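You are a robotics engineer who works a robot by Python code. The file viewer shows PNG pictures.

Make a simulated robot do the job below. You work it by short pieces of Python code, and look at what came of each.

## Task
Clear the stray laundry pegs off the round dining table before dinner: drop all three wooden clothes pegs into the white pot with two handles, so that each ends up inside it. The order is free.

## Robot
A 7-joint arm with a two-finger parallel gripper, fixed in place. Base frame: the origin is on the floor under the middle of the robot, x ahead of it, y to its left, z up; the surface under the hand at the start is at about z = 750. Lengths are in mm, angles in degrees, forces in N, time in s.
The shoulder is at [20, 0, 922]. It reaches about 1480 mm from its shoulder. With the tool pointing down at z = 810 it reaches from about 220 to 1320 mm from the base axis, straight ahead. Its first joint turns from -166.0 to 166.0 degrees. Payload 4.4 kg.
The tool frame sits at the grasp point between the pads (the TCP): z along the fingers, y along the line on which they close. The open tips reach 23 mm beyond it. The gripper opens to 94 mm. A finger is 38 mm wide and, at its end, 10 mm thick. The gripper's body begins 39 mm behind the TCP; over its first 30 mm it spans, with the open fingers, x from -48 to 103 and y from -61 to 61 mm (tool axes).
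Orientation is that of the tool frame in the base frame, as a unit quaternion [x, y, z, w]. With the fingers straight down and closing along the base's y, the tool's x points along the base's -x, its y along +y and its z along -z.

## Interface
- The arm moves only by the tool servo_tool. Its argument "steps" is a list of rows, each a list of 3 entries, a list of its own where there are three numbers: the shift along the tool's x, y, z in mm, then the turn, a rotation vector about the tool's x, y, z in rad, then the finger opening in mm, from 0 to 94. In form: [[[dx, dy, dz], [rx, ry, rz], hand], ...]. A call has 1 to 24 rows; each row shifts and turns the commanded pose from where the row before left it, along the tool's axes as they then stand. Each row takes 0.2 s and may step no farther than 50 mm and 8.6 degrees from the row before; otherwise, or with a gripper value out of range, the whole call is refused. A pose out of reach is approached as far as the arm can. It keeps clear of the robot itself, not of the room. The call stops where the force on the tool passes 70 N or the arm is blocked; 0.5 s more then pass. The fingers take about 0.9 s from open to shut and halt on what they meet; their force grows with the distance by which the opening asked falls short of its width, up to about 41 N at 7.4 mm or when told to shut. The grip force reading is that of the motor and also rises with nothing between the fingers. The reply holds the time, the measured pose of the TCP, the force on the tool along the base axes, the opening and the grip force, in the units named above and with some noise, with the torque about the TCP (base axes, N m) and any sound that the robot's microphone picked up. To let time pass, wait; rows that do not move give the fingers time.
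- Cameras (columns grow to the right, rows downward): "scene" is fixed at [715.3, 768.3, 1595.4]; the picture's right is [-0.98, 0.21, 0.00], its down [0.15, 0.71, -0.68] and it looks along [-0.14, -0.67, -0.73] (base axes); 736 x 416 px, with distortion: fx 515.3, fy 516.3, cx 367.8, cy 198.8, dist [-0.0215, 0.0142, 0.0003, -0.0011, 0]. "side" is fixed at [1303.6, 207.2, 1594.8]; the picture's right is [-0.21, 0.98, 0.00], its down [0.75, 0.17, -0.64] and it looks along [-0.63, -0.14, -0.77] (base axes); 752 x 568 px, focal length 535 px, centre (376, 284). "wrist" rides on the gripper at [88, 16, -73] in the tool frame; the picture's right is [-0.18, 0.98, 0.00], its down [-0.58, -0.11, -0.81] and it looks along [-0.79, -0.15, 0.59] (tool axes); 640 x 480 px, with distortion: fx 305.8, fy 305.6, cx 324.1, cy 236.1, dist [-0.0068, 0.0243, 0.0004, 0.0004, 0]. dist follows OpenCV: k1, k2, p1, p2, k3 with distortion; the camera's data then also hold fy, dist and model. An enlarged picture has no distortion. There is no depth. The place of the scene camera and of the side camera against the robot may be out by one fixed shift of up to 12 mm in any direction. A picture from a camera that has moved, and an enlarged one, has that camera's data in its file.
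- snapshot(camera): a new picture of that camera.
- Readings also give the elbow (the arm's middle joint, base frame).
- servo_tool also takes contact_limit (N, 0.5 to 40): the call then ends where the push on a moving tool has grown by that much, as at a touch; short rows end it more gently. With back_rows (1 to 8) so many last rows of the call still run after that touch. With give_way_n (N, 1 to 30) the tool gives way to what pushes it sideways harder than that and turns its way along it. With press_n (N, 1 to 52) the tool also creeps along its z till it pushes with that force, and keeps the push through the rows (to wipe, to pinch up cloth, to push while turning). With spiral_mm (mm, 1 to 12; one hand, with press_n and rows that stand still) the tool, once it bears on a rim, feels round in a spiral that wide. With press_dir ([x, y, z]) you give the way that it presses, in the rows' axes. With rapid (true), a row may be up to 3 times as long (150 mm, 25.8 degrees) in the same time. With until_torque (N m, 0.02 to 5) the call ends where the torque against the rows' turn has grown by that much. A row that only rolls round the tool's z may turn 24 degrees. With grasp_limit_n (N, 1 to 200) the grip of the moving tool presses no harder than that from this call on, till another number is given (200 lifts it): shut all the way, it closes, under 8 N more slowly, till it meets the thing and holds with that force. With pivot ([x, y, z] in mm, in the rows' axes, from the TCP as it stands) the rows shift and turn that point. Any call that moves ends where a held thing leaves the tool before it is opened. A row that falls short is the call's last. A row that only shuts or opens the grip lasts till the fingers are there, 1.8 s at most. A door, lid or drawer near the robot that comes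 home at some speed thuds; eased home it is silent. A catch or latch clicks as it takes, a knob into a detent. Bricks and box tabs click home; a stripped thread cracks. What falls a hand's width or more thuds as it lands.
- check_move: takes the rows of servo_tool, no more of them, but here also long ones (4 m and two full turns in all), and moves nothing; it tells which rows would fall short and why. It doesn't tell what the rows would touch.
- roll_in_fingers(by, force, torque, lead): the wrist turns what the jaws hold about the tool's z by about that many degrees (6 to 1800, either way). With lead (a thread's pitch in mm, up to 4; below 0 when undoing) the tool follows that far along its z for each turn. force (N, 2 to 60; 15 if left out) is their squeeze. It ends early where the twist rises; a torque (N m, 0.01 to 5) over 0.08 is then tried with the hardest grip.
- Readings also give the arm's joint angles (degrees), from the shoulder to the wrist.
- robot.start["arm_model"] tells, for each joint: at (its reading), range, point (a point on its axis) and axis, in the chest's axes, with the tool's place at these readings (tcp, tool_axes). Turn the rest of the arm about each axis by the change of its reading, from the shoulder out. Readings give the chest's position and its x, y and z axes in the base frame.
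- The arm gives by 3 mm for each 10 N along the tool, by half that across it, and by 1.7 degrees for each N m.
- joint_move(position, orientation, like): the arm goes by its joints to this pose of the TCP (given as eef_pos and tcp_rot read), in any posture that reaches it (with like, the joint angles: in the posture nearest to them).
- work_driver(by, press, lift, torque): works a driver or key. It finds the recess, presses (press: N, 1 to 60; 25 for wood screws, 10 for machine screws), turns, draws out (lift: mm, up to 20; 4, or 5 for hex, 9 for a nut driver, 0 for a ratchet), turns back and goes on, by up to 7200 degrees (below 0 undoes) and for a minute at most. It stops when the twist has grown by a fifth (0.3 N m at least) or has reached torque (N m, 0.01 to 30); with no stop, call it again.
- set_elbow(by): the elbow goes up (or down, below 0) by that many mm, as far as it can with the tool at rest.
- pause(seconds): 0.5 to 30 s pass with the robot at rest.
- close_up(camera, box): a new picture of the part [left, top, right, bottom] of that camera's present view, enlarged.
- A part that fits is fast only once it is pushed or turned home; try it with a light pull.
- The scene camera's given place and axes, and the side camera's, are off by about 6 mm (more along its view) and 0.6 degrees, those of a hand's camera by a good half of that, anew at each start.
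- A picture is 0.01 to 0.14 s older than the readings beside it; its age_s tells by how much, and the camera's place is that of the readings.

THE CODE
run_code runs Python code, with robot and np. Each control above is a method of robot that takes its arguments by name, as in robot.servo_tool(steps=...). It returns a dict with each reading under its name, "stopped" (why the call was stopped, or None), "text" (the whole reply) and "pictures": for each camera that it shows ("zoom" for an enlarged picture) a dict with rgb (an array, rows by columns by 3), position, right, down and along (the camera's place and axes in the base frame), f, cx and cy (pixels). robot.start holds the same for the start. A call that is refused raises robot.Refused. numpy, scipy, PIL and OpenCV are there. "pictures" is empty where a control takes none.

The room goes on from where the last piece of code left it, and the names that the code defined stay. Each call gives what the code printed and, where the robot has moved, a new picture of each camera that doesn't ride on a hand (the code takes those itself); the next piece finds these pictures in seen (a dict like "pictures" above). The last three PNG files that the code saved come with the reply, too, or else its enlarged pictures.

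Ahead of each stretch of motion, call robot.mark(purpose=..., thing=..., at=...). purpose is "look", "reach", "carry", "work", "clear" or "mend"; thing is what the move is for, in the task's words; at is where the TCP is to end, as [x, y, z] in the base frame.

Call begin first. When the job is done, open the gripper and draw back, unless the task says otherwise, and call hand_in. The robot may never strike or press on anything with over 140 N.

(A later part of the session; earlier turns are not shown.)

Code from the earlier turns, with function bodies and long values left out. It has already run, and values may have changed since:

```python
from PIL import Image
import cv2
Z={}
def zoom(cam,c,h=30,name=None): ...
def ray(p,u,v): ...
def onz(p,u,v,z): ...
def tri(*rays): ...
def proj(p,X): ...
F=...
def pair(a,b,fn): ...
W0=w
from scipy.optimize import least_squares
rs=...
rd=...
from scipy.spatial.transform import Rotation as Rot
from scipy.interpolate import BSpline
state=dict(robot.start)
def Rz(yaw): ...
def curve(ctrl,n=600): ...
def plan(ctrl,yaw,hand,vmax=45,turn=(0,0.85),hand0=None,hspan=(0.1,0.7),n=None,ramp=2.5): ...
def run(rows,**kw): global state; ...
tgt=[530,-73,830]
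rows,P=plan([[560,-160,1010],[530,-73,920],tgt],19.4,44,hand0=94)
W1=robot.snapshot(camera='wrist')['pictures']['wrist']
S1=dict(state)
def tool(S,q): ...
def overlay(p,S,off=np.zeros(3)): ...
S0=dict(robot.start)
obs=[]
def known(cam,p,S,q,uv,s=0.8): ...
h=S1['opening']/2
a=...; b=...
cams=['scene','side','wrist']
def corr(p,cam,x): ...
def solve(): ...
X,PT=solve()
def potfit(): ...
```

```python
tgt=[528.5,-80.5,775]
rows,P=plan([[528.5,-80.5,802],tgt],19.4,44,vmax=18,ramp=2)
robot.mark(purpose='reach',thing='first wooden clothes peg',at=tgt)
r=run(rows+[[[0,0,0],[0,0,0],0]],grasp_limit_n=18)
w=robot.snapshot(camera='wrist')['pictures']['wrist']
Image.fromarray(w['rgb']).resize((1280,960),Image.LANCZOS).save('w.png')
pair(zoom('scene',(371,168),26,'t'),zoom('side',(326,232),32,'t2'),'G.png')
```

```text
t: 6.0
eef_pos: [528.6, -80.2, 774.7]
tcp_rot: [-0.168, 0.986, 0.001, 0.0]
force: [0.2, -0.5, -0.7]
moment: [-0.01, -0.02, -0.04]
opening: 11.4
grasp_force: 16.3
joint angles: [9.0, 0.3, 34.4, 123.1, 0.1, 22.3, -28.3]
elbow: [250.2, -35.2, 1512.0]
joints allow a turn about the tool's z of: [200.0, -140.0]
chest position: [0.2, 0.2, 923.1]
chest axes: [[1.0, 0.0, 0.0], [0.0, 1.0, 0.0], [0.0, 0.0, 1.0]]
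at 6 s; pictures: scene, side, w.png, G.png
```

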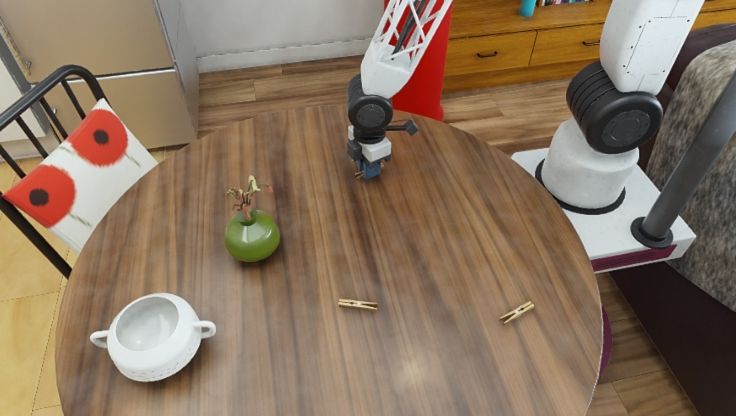

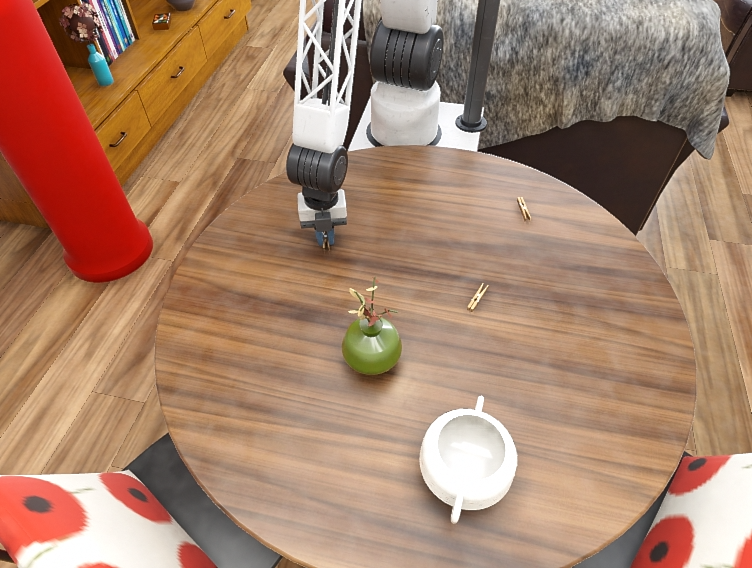

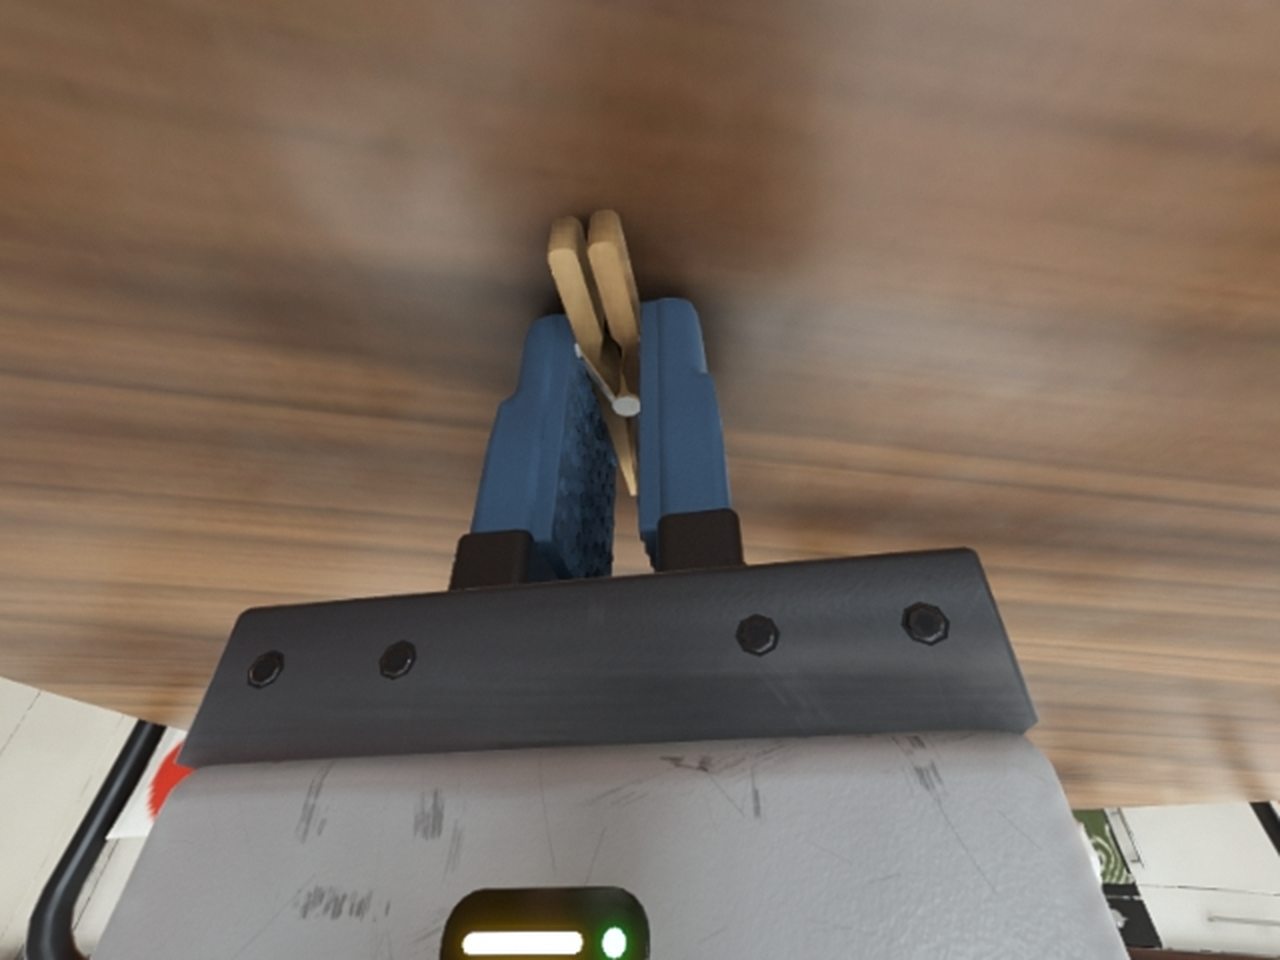

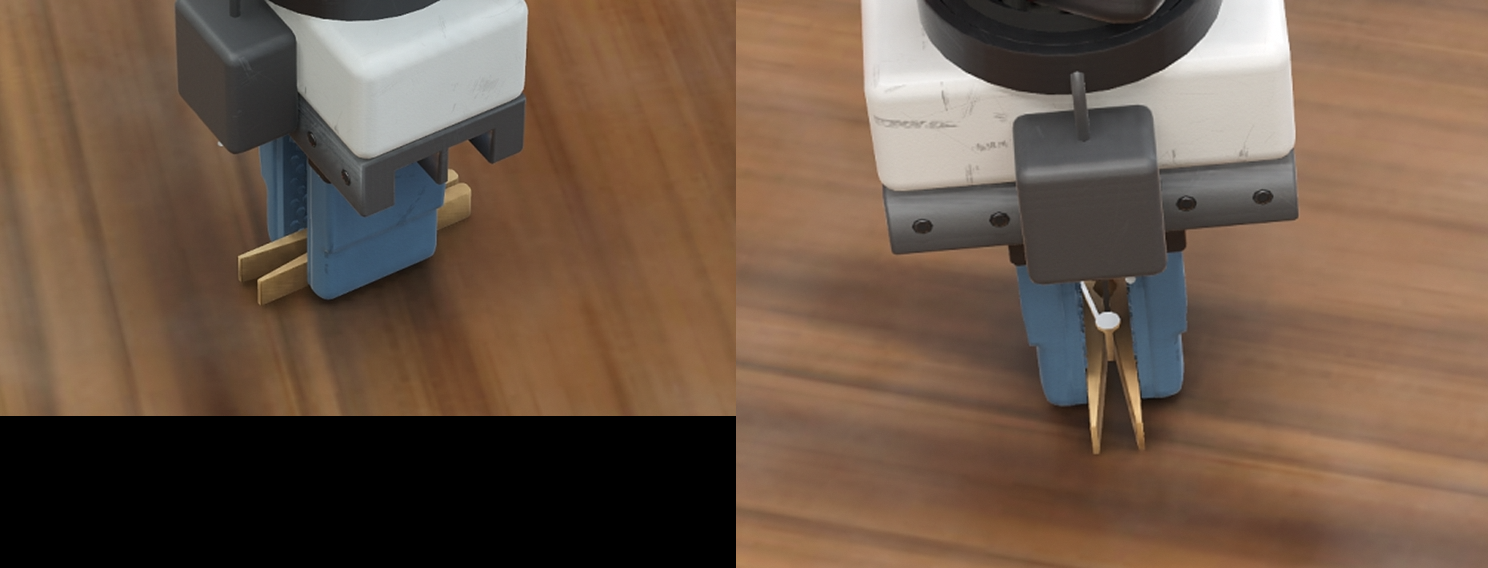

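```python
tgt=[973,272,890]
rows,P=plan([[528.5,-80,890],[640,60,1000],[830,220,1010],[973,272,970],tgt],19.4,0)
print(np.c_[P,np.linalg.norm(P[:,:2]-[802,84],axis=1)])
print(len(rows),robot.check_move(steps=rows)['text'])
robot.mark(purpose='carry',thing='first wooden clothes peg to the white pot',at=tgt)
r=run(rows)
W2=robot.snapshot(camera='wrist')['pictures']['wrist'];S2=dict(state)
Image.fromarray(W2['rgb']).resize((1280,960),Image.LANCZOS).save('w.png')
a=zoom('scene',(145,320),55,'G2scene');b=zoom('side',(472,445),70,'G2side')
pair(overlay(corr(a,'scene',X),S2),overlay(corr(b,'side',X),S2),'G.png')
```

```text
[[ 528.7  -80.   783.7  318.7]
 [ 530.5  -77.7  810.4  316. ]
 [ 538.9  -67.2  853.1  303.4]
 [ 554.3  -48.7  890.8  281.1]
 [ 575.1  -24.1  921.8  251.3]
 [ 599.8    4.2  946.2  217.3]
 [ 627.2   34.2  965.3  181.8]
 [ 656.5   64.7  980.   146.7]
 [ 687.7   94.9  991.   114.8]
 [ 720.7  124.5  998.3   90.8]
 [ 755.4  152.7 1001.8   83. ]
 [ 791.5  179.2 1001.9   95.7]
 [ 829.1  203.4  998.9  122.4]
 [ 867.9  225.1  992.9  155.7]
 [ 906.9  244.2  981.8  191.5]
 [ 942.9  260.1  960.8  225.5]
 [ 967.4  269.9  925.2  248.8]
 [ 972.7  271.9  899.   253.8]
 [ 973.   272.   890.   254.1]]
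19 every row is in reach
t: 10.2
eef_pos: [973.3, 272.3, 888.6]
tcp_rot: [-0.168, 0.986, 0.001, 0.0]
force: [-0.2, 0.3, 0.2]
moment: [0.0, 0.01, -0.03]
opening: 11.3
grasp_force: 16.1
joint angles: [-15.9, 30.9, 18.1, 77.6, 0.1, 53.5, -3.4]
elbow: [462.2, 124.4, 1398.1]
joints allow a turn about the tool's z of: [170.0, -160.0]
chest position: [0.2, 0.2, 923.1]
chest axes: [[1.0, 0.0, 0.0], [0.0, 1.0, 0.0], [0.0, 0.0, 1.0]]
1 [array([315.5, 219.6]), array([321.7, 238.2]), array([414.2, 195.2]), array([407.4, 177.2])]
-1 [array([308.6, 199. ]), array([302.5, 180.9]), array([393.3, 139.8]), array([399.8, 157.2])]
1 [array([415.6, 311.2]), array([444. , 307.7]), array([416.6, 204.9]), array([389.1, 208.3])]
-1 [array([383.5, 315.2]), array([355. , 318.8]), array([330.3, 215.4]), array([357.9, 212. ])]
at 10 s; pictures: scene, side, w.png, G.png
```

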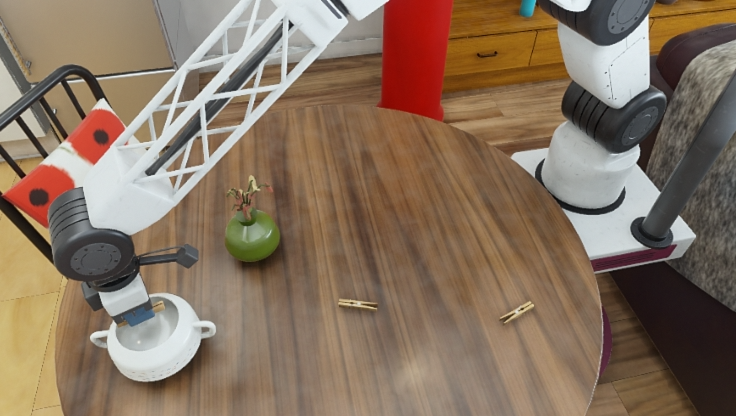

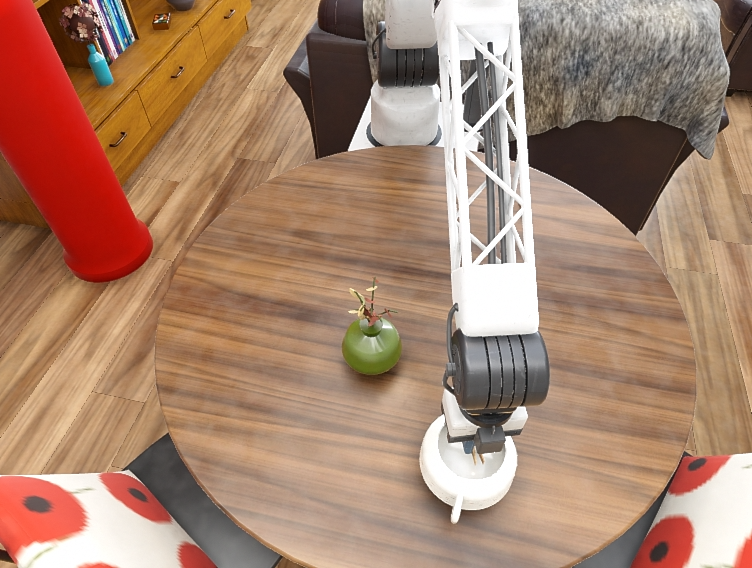

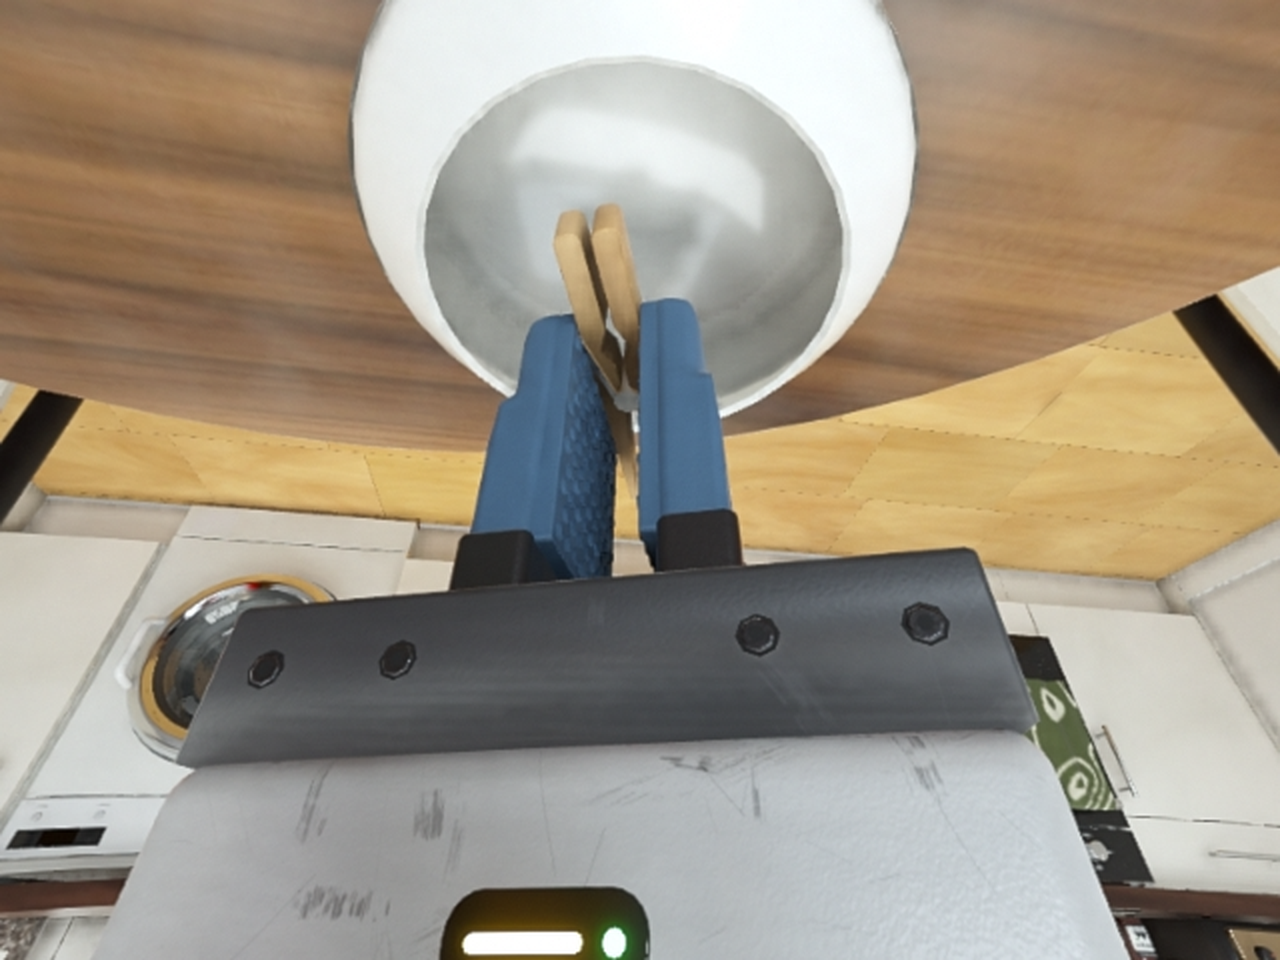

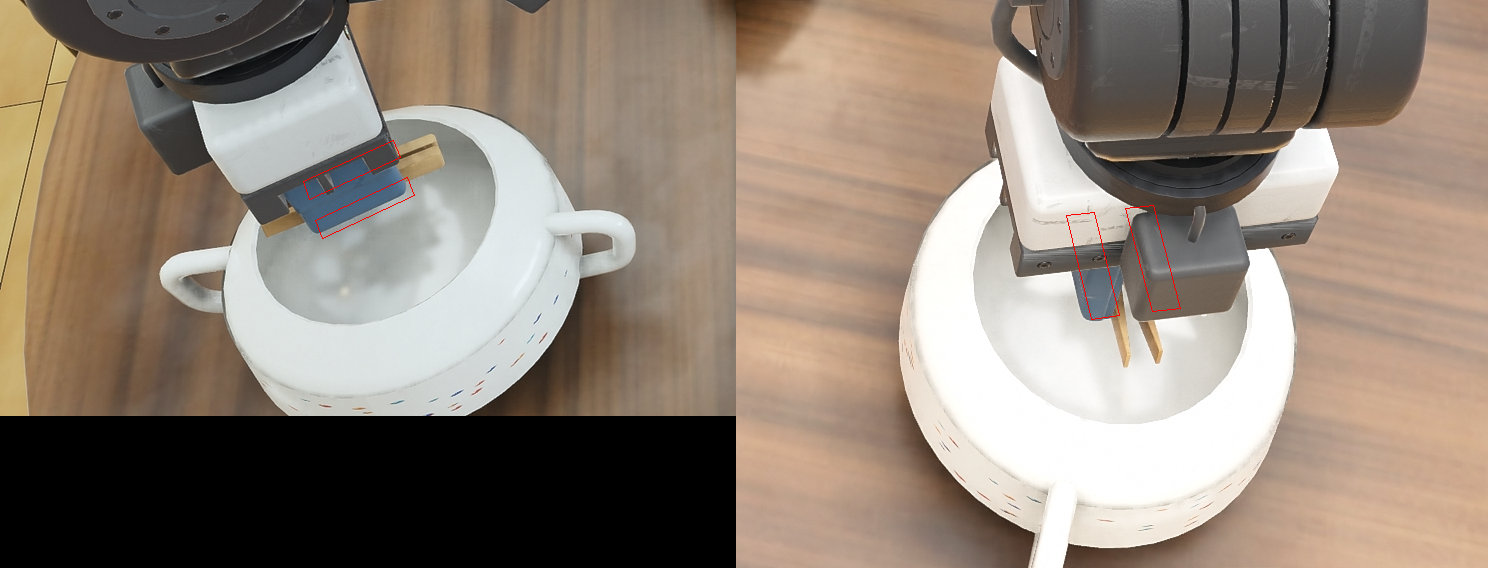

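```python
rw=[(425,240),(432,190),(462,137),(510,95),(570,69),(635,61),(700,73),(760,104),(810,155),(837,215),(841,270),(825,325),(790,370),(745,399),(490,378),(450,330),(430,283)]
wc=corr(W2,'wrist',X)
for z in (835,838,841,844):
    Pp=np.array([onz(wc,u/2,v/2,z)[:2] for u,v in rw])
    s=least_squares(lambda x:np.linalg.norm(Pp-x[:2],axis=1)-x[2],[973,272,48]);print(z,s.x,s.fun.std())
```

```text
835 [975.1 273.1  51.2] 0.4068641172200975
838 [972.9 272.8  50. ] 0.39732501305063495
841 [970.6 272.6  48.8] 0.3877859088811557
844 [968.3 272.3  47.6] 0.3782468047116897
at 10 s; pictures: none, as the robot has not moved
```

```python
tgt=[971.5,272,818]
rows,P=plan([[971.5,272,870],tgt],19.4,0,vmax=20,ramp=2)
robot.mark(purpose='carry',thing='first wooden clothes peg into the white pot',at=tgt)
r=run(rows)
if r['stopped'] is None and np.linalg.norm(r['force'])<4:
    robot.mark(purpose='clear',thing='first wooden clothes peg',at=tgt)
    r=run([[[0,0,0],[0,0,0],34]])
w=robot.snapshot(camera='wrist')['pictures']['wrist']
Image.fromarray(w['rgb']).resize((1280,960),Image.LANCZOS).save('w.png')
```

```text
t: 11.9
eef_pos: [970.8, 271.5, 820.0]
tcp_rot: [-0.168, 0.986, 0.001, 0.0]
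force: [0.0, 0.1, 0.0]
moment: [-0.05, -0.03, 0.02]
opening: 11.3
grasp_force: 16.3
joint angles: [-15.9, 33.2, 20.1, 77.6, 0.1, 49.1, -3.4]
elbow: [488.7, 133.2, 1368.3]
joints allow a turn about the tool's z of: [170.0, -160.0]
chest position: [0.2, 0.2, 923.1]
chest axes: [[1.0, 0.0, 0.0], [0.0, 1.0, 0.0], [0.0, 0.0, 1.0]]
t: 12.6
eef_pos: [970.8, 271.5, 820.0]
tcp_rot: [-0.172, 0.985, 0.001, 0.0]
force: [0.4, -0.7, -0.1]
mean force: [0.26, 0.08, -0.27]
moment: [-0.03, 0.0, 0.05]
opening: 34.2
grasp_force: 0.0
joint angles: [-15.9, 33.2, 20.1, 77.6, 0.1, 49.1, -3.9]
elbow: [488.7, 133.2, 1368.3]
joints allow a turn about the tool's z of: [170.0, -160.0]
chest position: [0.2, 0.2, 923.1]
chest axes: [[1.0, 0.0, 0.0], [0.0, 1.0, 0.0], [0.0, 0.0, 1.0]]
at 13 s; pictures: scene, side, w.png
```

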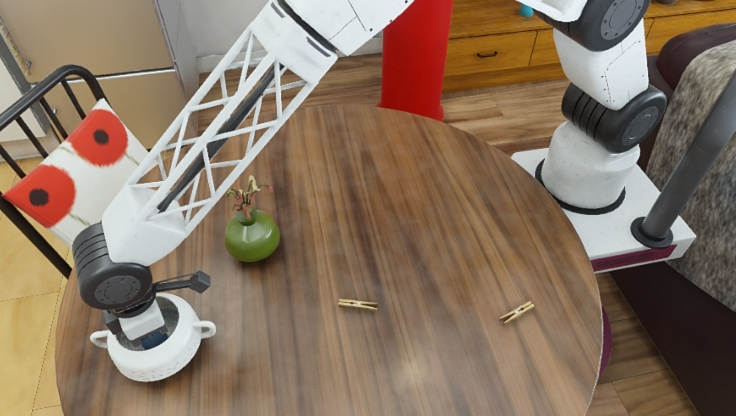

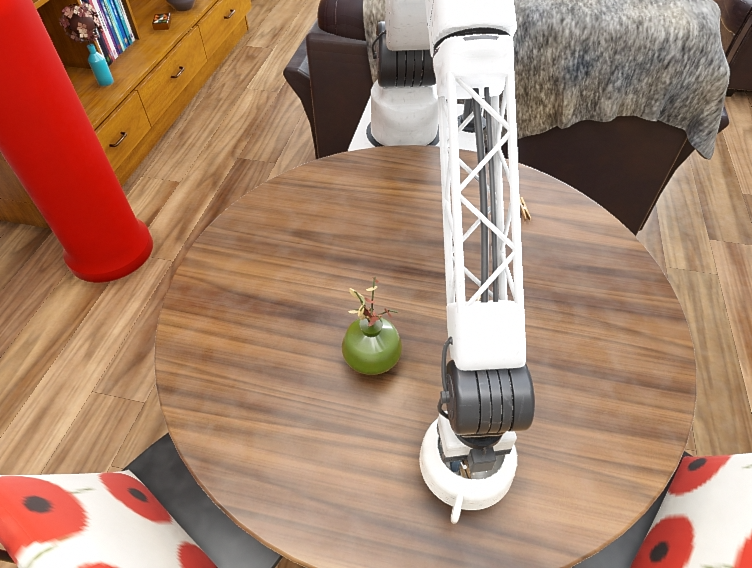

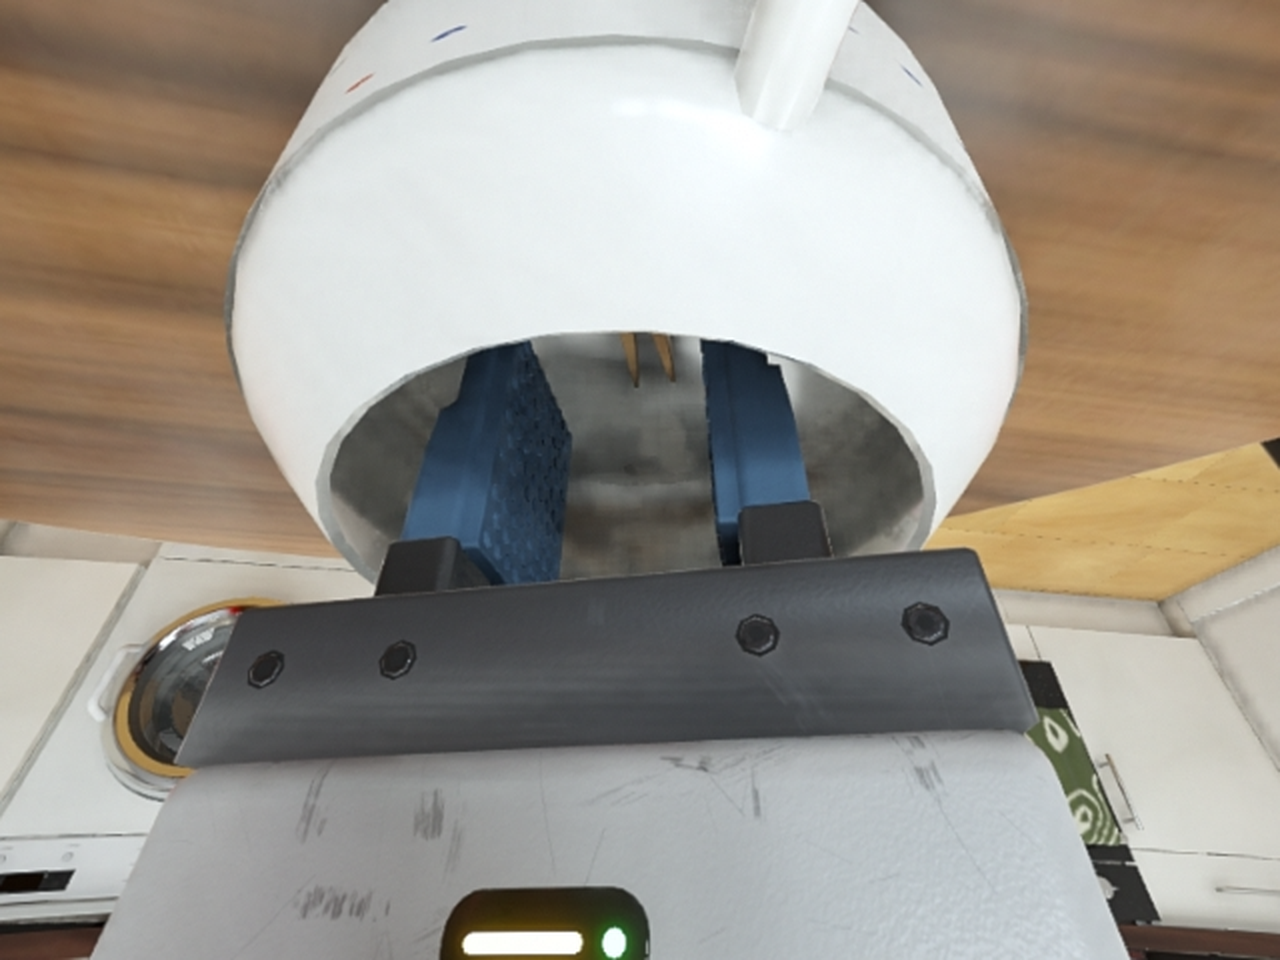

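```python
tgt=[624.7,260.2,815]
rows,P=plan([[971,271.5,880],[971,271.5,945],[800,266,950],[624.7,260.2,900],tgt],-19.9,42,hand0=34,hspan=(0.35,0.5),turn=(0.2,0.9))
print(P)
print(len(rows),robot.check_move(steps=rows)['text'])
robot.mark(purpose='reach',thing='second wooden clothes peg',at=tgt)
r=run(rows)
W3=robot.snapshot(camera='wrist')['pictures']['wrist'];S3=dict(state)
Image.fromarray(W3['rgb']).resize((1280,960),Image.LANCZOS).save('w.png')
a=zoom('scene',(358,290),35,'G3scene');b=zoom('side',(480,288),35,'G3side')
pair(overlay(corr(a,'scene',X),S3),overlay(corr(b,'side',X),S3),'G.png')
print({k:2*proj(corr(W3,'wrist',X),v) for k,v in PT.items() if k[0]=='B'})
```

```text
[[970.8 271.5 828.6]
 [970.6 271.5 854.5]
 [965.9 271.3 897.3]
 [940.6 270.5 930.6]
 [899.4 269.2 942.4]
 [856.4 267.8 944. ]
 [813.4 266.4 940.7]
 [770.8 265.  934.3]
 [728.8 263.6 924.6]
 [688.5 262.3 909.3]
 [653.2 261.1 884.9]
 [630.1 260.4 848.9]
 [625.  260.2 823.6]
 [624.7 260.2 815. ]]
14 every row is in reach
t: 15.8
eef_pos: [624.5, 263.8, 813.4]
tcp_rot: [0.177, 0.984, -0.003, 0.002]
force: [0.1, -0.2, 0.0]
moment: [0.0, 0.01, 0.0]
opening: 42.4
grasp_force: 0.0
joint angles: [-23.6, 8.3, 28.7, 111.4, -0.8, 31.6, 44.5]
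elbow: [288.0, 115.7, 1496.0]
joints allow a turn about the tool's z of: [120.0, -210.0]
chest position: [0.2, 0.2, 923.1]
chest axes: [[1.0, 0.0, 0.0], [0.0, 1.0, 0.0], [0.0, 0.0, 1.0]]
1 [array([295.7, 296.3]), array([289.9, 325.6]), array([417.4, 342.1]), array([422.3, 312.5])]
-1 [array([319.3, 176.5]), array([324.6, 149.3]), array([446.6, 164.3]), array([442.1, 191.7])]
1 [array([442.1, 358.5]), array([481.3, 376.7]), array([548.5, 271.1]), array([510. , 253.6])]
-1 [array([279.1, 282.6]), array([241.4, 265. ]), array([311.9, 163.7]), array([349.2, 180.6])]
{'Bj1': array([636.2, 387. ]), 'Bj2': array([659.4, 383.7]), 'Bspring': array([618.5, 283.4]), 'Bt1': array([555.5, 145.8]), 'Bt2': array([607.2, 133.8])}
at 16 s; pictures: scene, side, w.png, G.png
```

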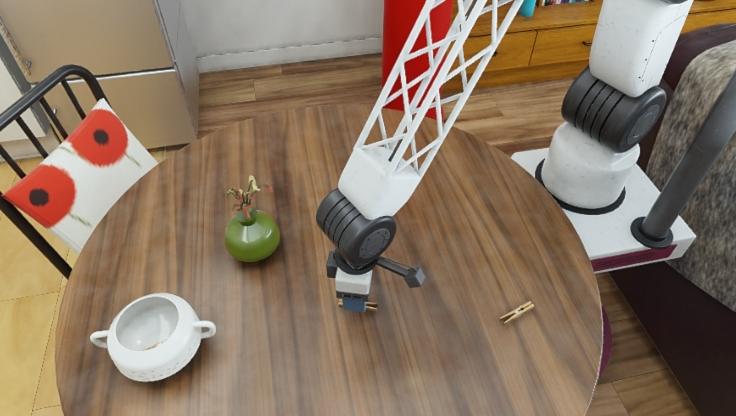

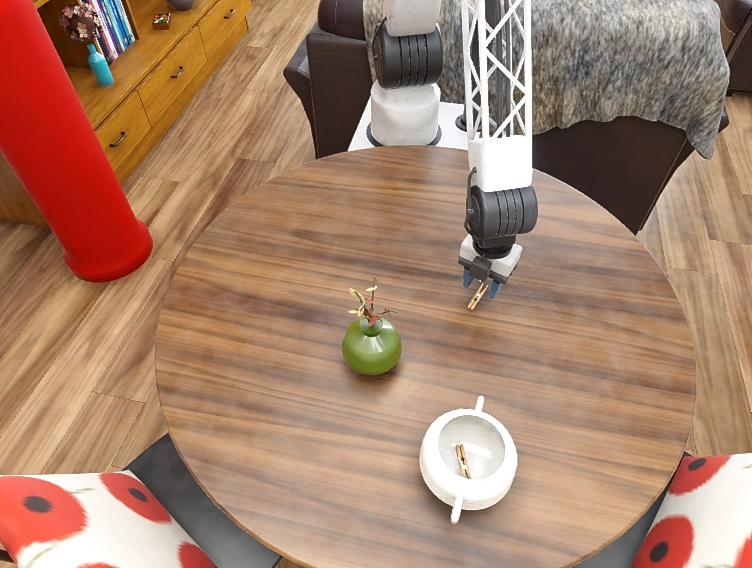

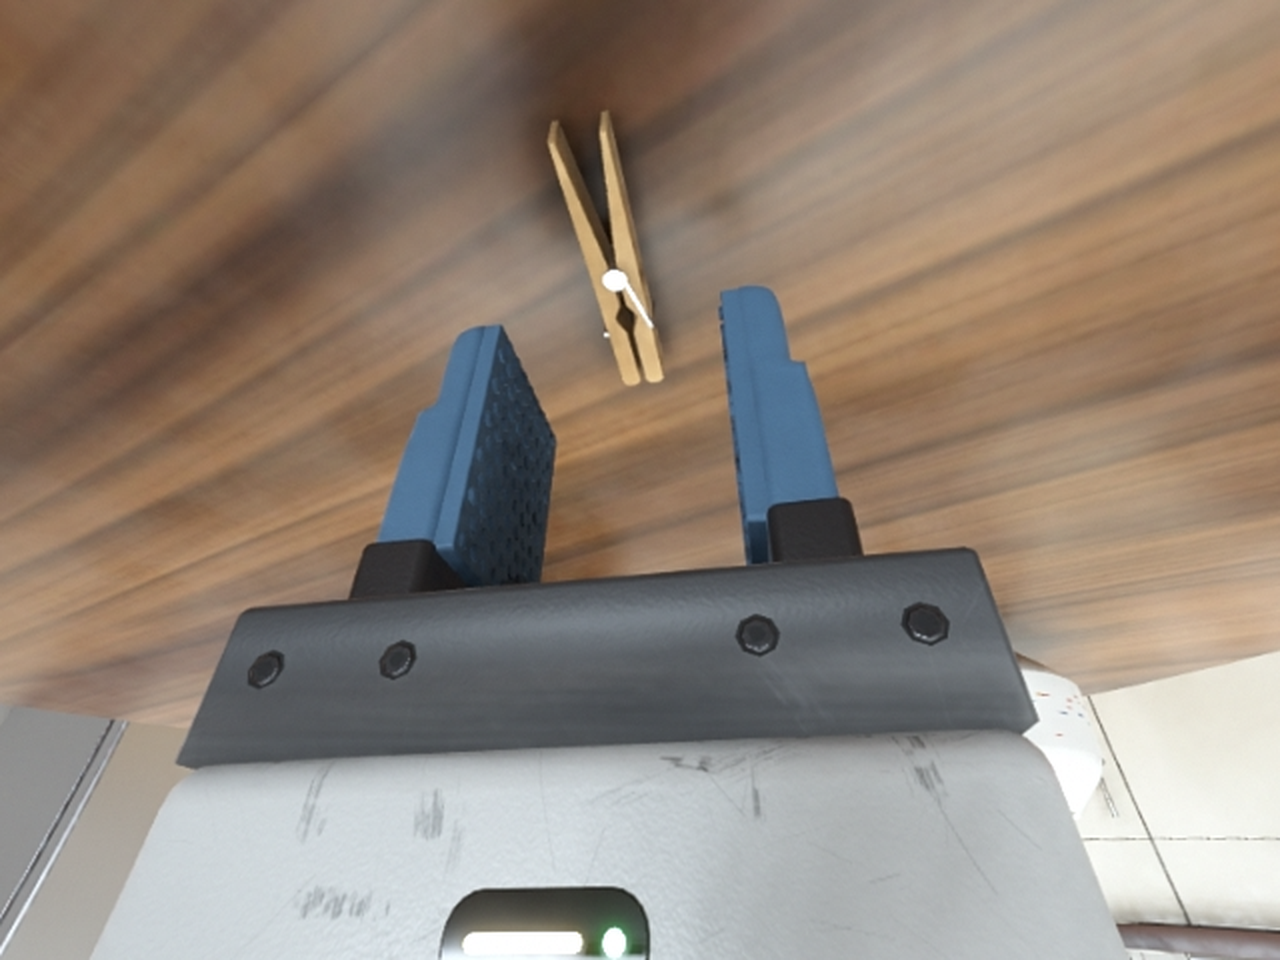

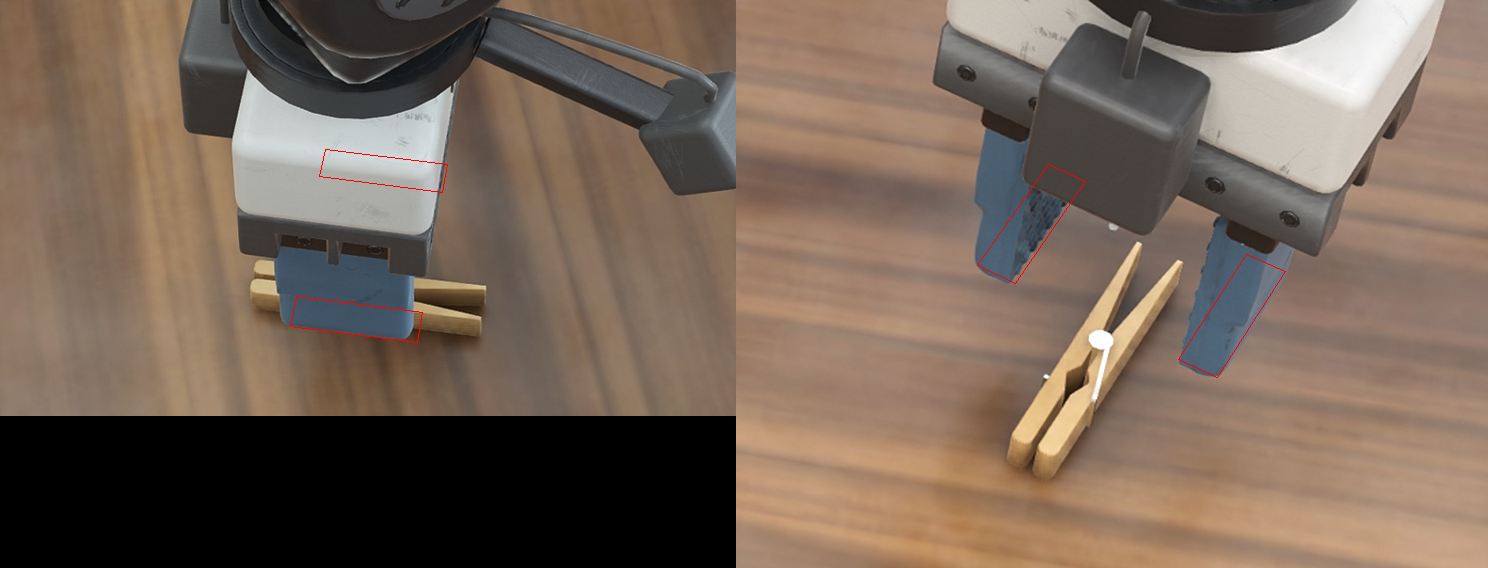

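```python
print(onz(corr(W3,'wrist',X),614.5/2,280/2,761))
tgt=[624,260.2,774.7]
rows,P=plan([[624,260.2,795],tgt],-19.9,42,vmax=15,ramp=2)
robot.mark(purpose='reach',thing='second wooden clothes peg',at=tgt)
r=run(rows+[[[0,0,0],[0,0,0],0]])
w=robot.snapshot(camera='wrist')['pictures']['wrist']
Image.fromarray(w['rgb']).resize((1280,960),Image.LANCZOS).save('w.png')
```

```text
[621.6 260.6 761. ]
t: 19.0
eef_pos: [623.7, 258.5, 775.8]
tcp_rot: [0.17, 0.986, 0.001, -0.004]
force: [0.0, -0.8, 0.3]
moment: [-0.01, -0.04, -0.02]
opening: 11.3
grasp_force: 15.9
joint angles: [-23.1, 10.3, 30.4, 111.0, 0.7, 28.5, 42.0]
elbow: [313.4, 125.5, 1477.4]
joints allow a turn about the tool's z of: [130.0, -210.0]
chest position: [0.2, 0.2, 923.1]
chest axes: [[1.0, 0.0, 0.0], [0.0, 1.0, 0.0], [0.0, 0.0, 1.0]]
at 19 s; pictures: scene, side, w.png
```

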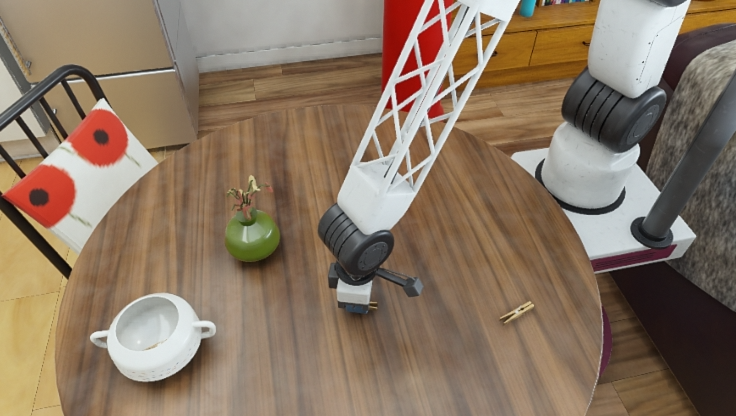

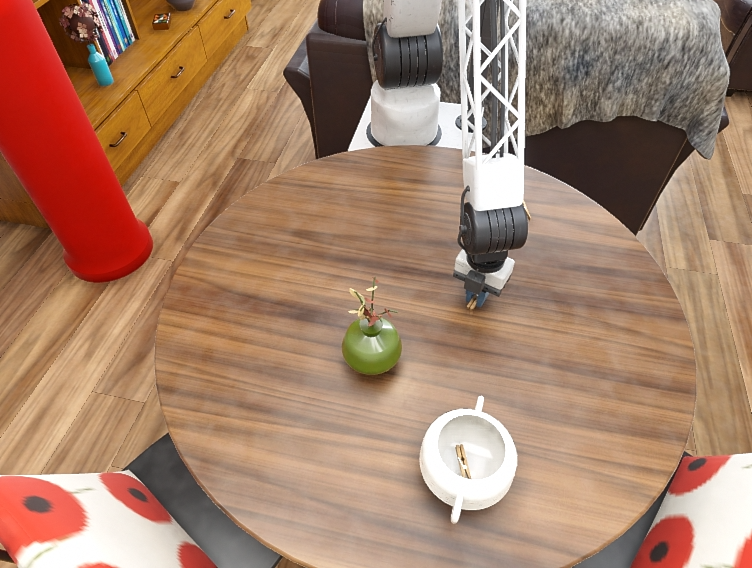

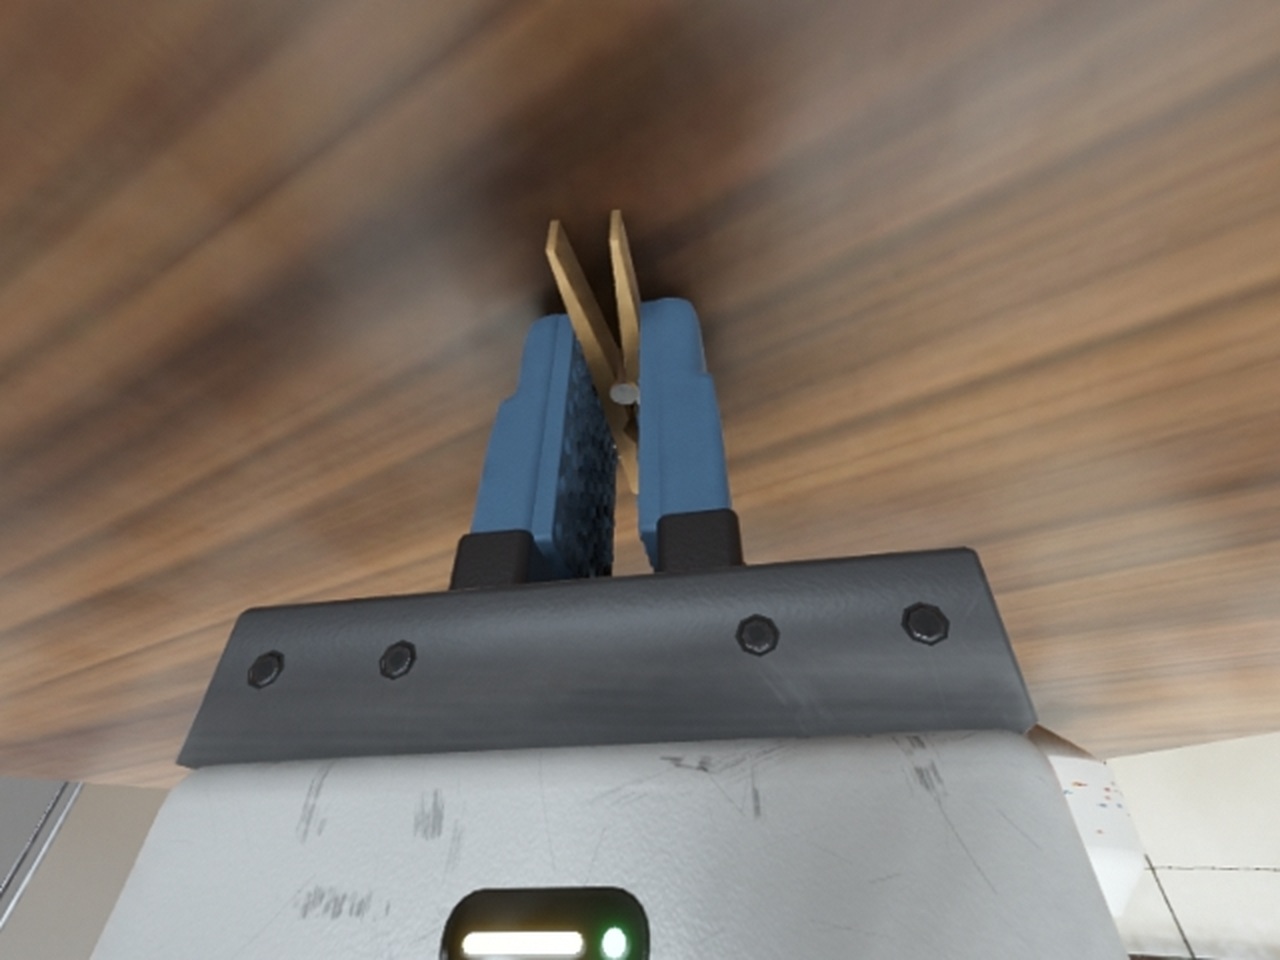

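```python
def plan2(ctrl,yaw,hand,vmax=45,turn=(0.1,0.7),r0=2.5,r1=7):
    p0=np.array(state['eef_pos'],float); R0=Rot.from_quat(state['tcp_rot'])
    C=curve([p0]+list(ctrl)); s=np.r_[0,np.cumsum(np.linalg.norm(np.diff(C,axis=0),axis=1))]; L=s[-1]
    rv=(R0.inv()*Rz(yaw)).as_rotvec(); N=4
    while True:
        i=np.arange(N)+0.5; w=np.minimum(1,np.minimum(i/r0,(N-i)/r1)); f=np.cumsum(w)/w.sum()
        if L*w.max()/w.sum()<=vmax: break
        N+=1
    g=np.clip((f-turn[0])/(turn[1]-turn[0]),0,1); g=g*g*(3-2*g)
    P=np.array([np.interp(f*L,s,C[:,j]) for j in range(3)]).T
    rows=[];p=p0;R=R0
    for q,gi in zip(P,g):
        Rn=R0*Rot.from_rotvec(rv*gi)
        rows.append([R.inv().apply(q-p).tolist(),(R.inv()*Rn).as_rotvec().tolist(),float(hand)]);p=q;R=Rn
    return rows,P
tgt=[971.5,272,820]
rows,P=plan2([[624,258.5,870],[780,265,955],[971.5,272,955],[971.5,272,910],[971.5,272,870],tgt],-19.6,0)
print(P); print(len(rows),robot.check_move(steps=rows)['text'])
assert all(np.linalg.norm(p[:2]-tgt[:2])<1.5 for p in P if p[0]>830 and p[2]<890)
robot.mark(purpose='carry',thing='second wooden clothes peg into the white pot',at=tgt)
r=run(rows)
if r['stopped'] is None and np.linalg.norm(r['force'])<4 and np.linalg.norm(np.array(r['eef_pos'])-tgt)<7:
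    robot.mark(purpose='clear',thing='second wooden clothes peg',at=tgt)
    r=run([[[0,0,0],[0,0,0],32]])
w=robot.snapshot(camera='wrist')['pictures']['wrist']
Image.fromarray(w['rgb']).resize((1280,960),Image.LANCZOS).save('w.png')
```

```text
[[624.  258.5 784.7]
 [627.9 258.7 811.2]
 [645.5 259.4 852. ]
 [675.2 260.6 885. ]
 [712.3 262.1 909.6]
 [753.2 263.8 927.3]
 [796.  265.4 940. ]
 [839.8 267.1 948.3]
 [884.2 268.8 952. ]
 [928.7 270.4 949.6]
 [965.9 271.8 933.7]
 [971.5 272.  899.7]
 [971.5 272.  871. ]
 [971.5 272.  848.7]
 [971.5 272.  832.8]
 [971.5 272.  823.2]
 [971.5 272.  820. ]]
17 every row is in reach
t: 22.8
eef_pos: [971.1, 270.5, 821.0]
tcp_rot: [0.169, 0.986, 0.001, 0.002]
force: [-0.7, -0.3, -0.3]
moment: [-0.01, -0.03, 0.0]
opening: 11.3
grasp_force: 16.1
joint angles: [-15.9, 33.2, 19.9, 77.8, -0.1, 48.7, 35.5]
elbow: [488.7, 132.2, 1368.6]
joints allow a turn about the tool's z of: [130.0, -200.0]
chest position: [0.2, 0.2, 923.1]
chest axes: [[1.0, 0.0, 0.0], [0.0, 1.0, 0.0], [0.0, 0.0, 1.0]]
t: 23.6
eef_pos: [971.1, 270.5, 821.0]
tcp_rot: [0.169, 0.986, 0.001, 0.002]
force: [0.1, -0.5, -0.4]
mean force: [0.12, 0.13, -0.01]
moment: [-0.01, 0.03, 0.02]
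opening: 32.2
grasp_force: 0.1
joint angles: [-15.9, 33.2, 19.9, 77.8, -0.1, 48.7, 35.5]
elbow: [488.7, 132.2, 1368.6]
joints allow a turn about the tool's z of: [130.0, -200.0]
chest position: [0.2, 0.2, 923.1]
chest axes: [[1.0, 0.0, 0.0], [0.0, 1.0, 0.0], [0.0, 0.0, 1.0]]
at 24 s; pictures: scene, side, w.png
```

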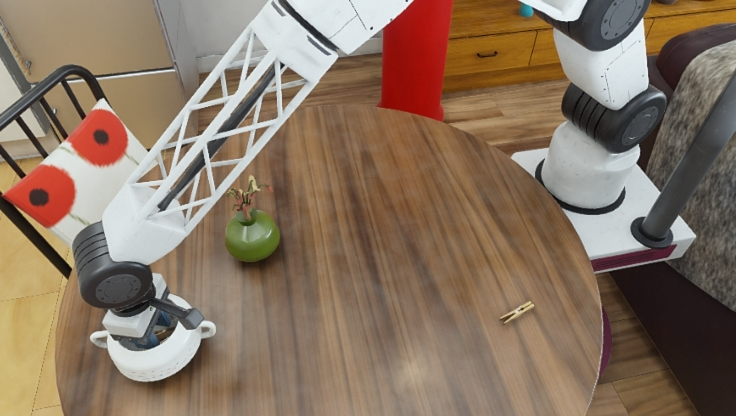

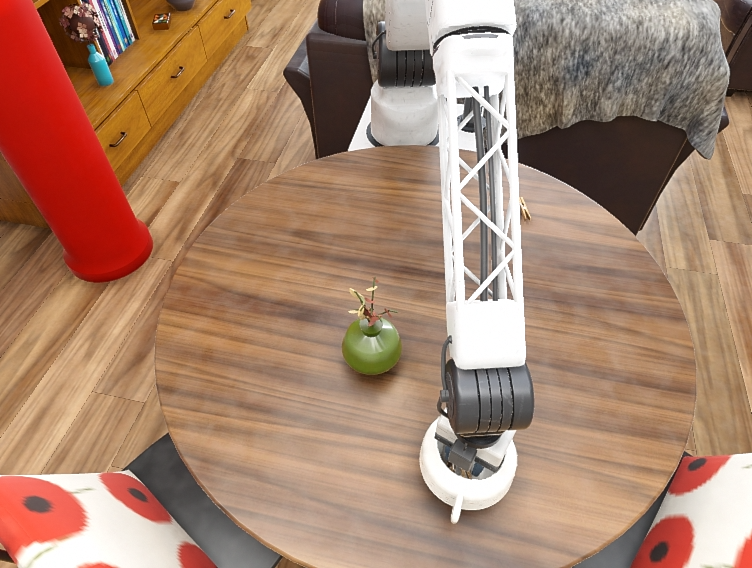

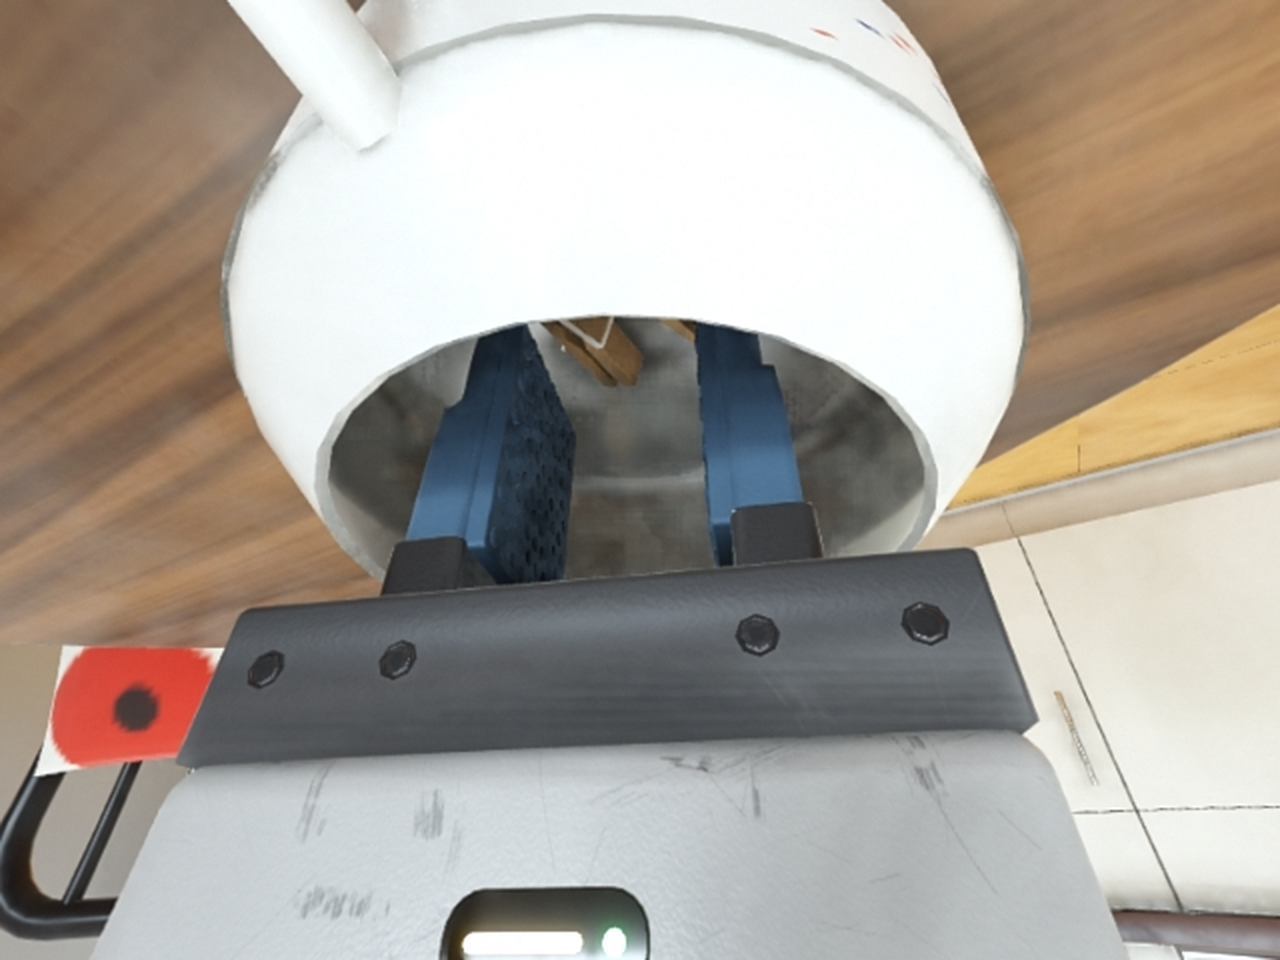

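```python
sc=corr(robot.start['pictures']['scene'],'scene',X); sd=corr(robot.start['pictures']['side'],'side',X)
pole=tri(ray(sc,652,232),ray(sd,471,123));print('pole',pole)
assert pole[0][0]<40
tgt=[344.5,338.5,815]
rows,P=plan([[971,270.5,885],[971,270.5,950],[650,305,975],[344.5,338.5,925],tgt],17.5,42,hand0=32,hspan=(0.25,0.35),turn=(0.15,0.9))
print(P[:6])
c=robot.check_move(steps=rows)['text'];print(len(rows),c)
assert 'every row' in c
robot.mark(purpose='reach',thing='third wooden clothes peg',at=tgt)
r=run(rows)
W4=robot.snapshot(camera='wrist')['pictures']['wrist'];S4=dict(state)
Image.fromarray(W4['rgb']).resize((1280,960),Image.LANCZOS).save('w.png')
print({k:2*proj(corr(W4,'wrist',X),v) for k,v in PT.items() if k[0]=='C'})
```

```text
pole (array([-58.8, 184.2, 697.5]), [0.5, 0.5])
[[971.1 270.5 829.9]
 [970.6 270.5 856.6]
 [962.6 271.4 900.2]
 [932.1 274.7 931.3]
 [890.4 279.2 946.1]
 [846.9 283.8 954.2]]
20 every row is in reach
t: 29.4
eef_pos: [345.0, 340.5, 813.8]
tcp_rot: [-0.15, 0.989, -0.001, 0.001]
force: [1.0, -0.4, 0.7]
moment: [0.0, 0.01, -0.01]
opening: 40.5
grasp_force: 0.2
joint angles: [-46.5, -29.0, 63.4, 109.9, -0.4, 35.7, 29.6]
elbow: [66.9, 49.0, 1467.9]
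joints allow a turn about the tool's z of: [140.0, -200.0]
chest position: [0.2, 0.2, 923.1]
chest axes: [[1.0, 0.0, 0.0], [0.0, 1.0, 0.0], [0.0, 0.0, 1.0]]
{'Cj1': array([561.4, 135.5]), 'Cj2': array([594.6, 128.1]), 'Cspring': array([619.4, 287.2]), 'Ct1': array([627. , 381.9]), 'Ct2': array([663.9, 372.4])}
at 29 s; pictures: scene, side, w.png
```

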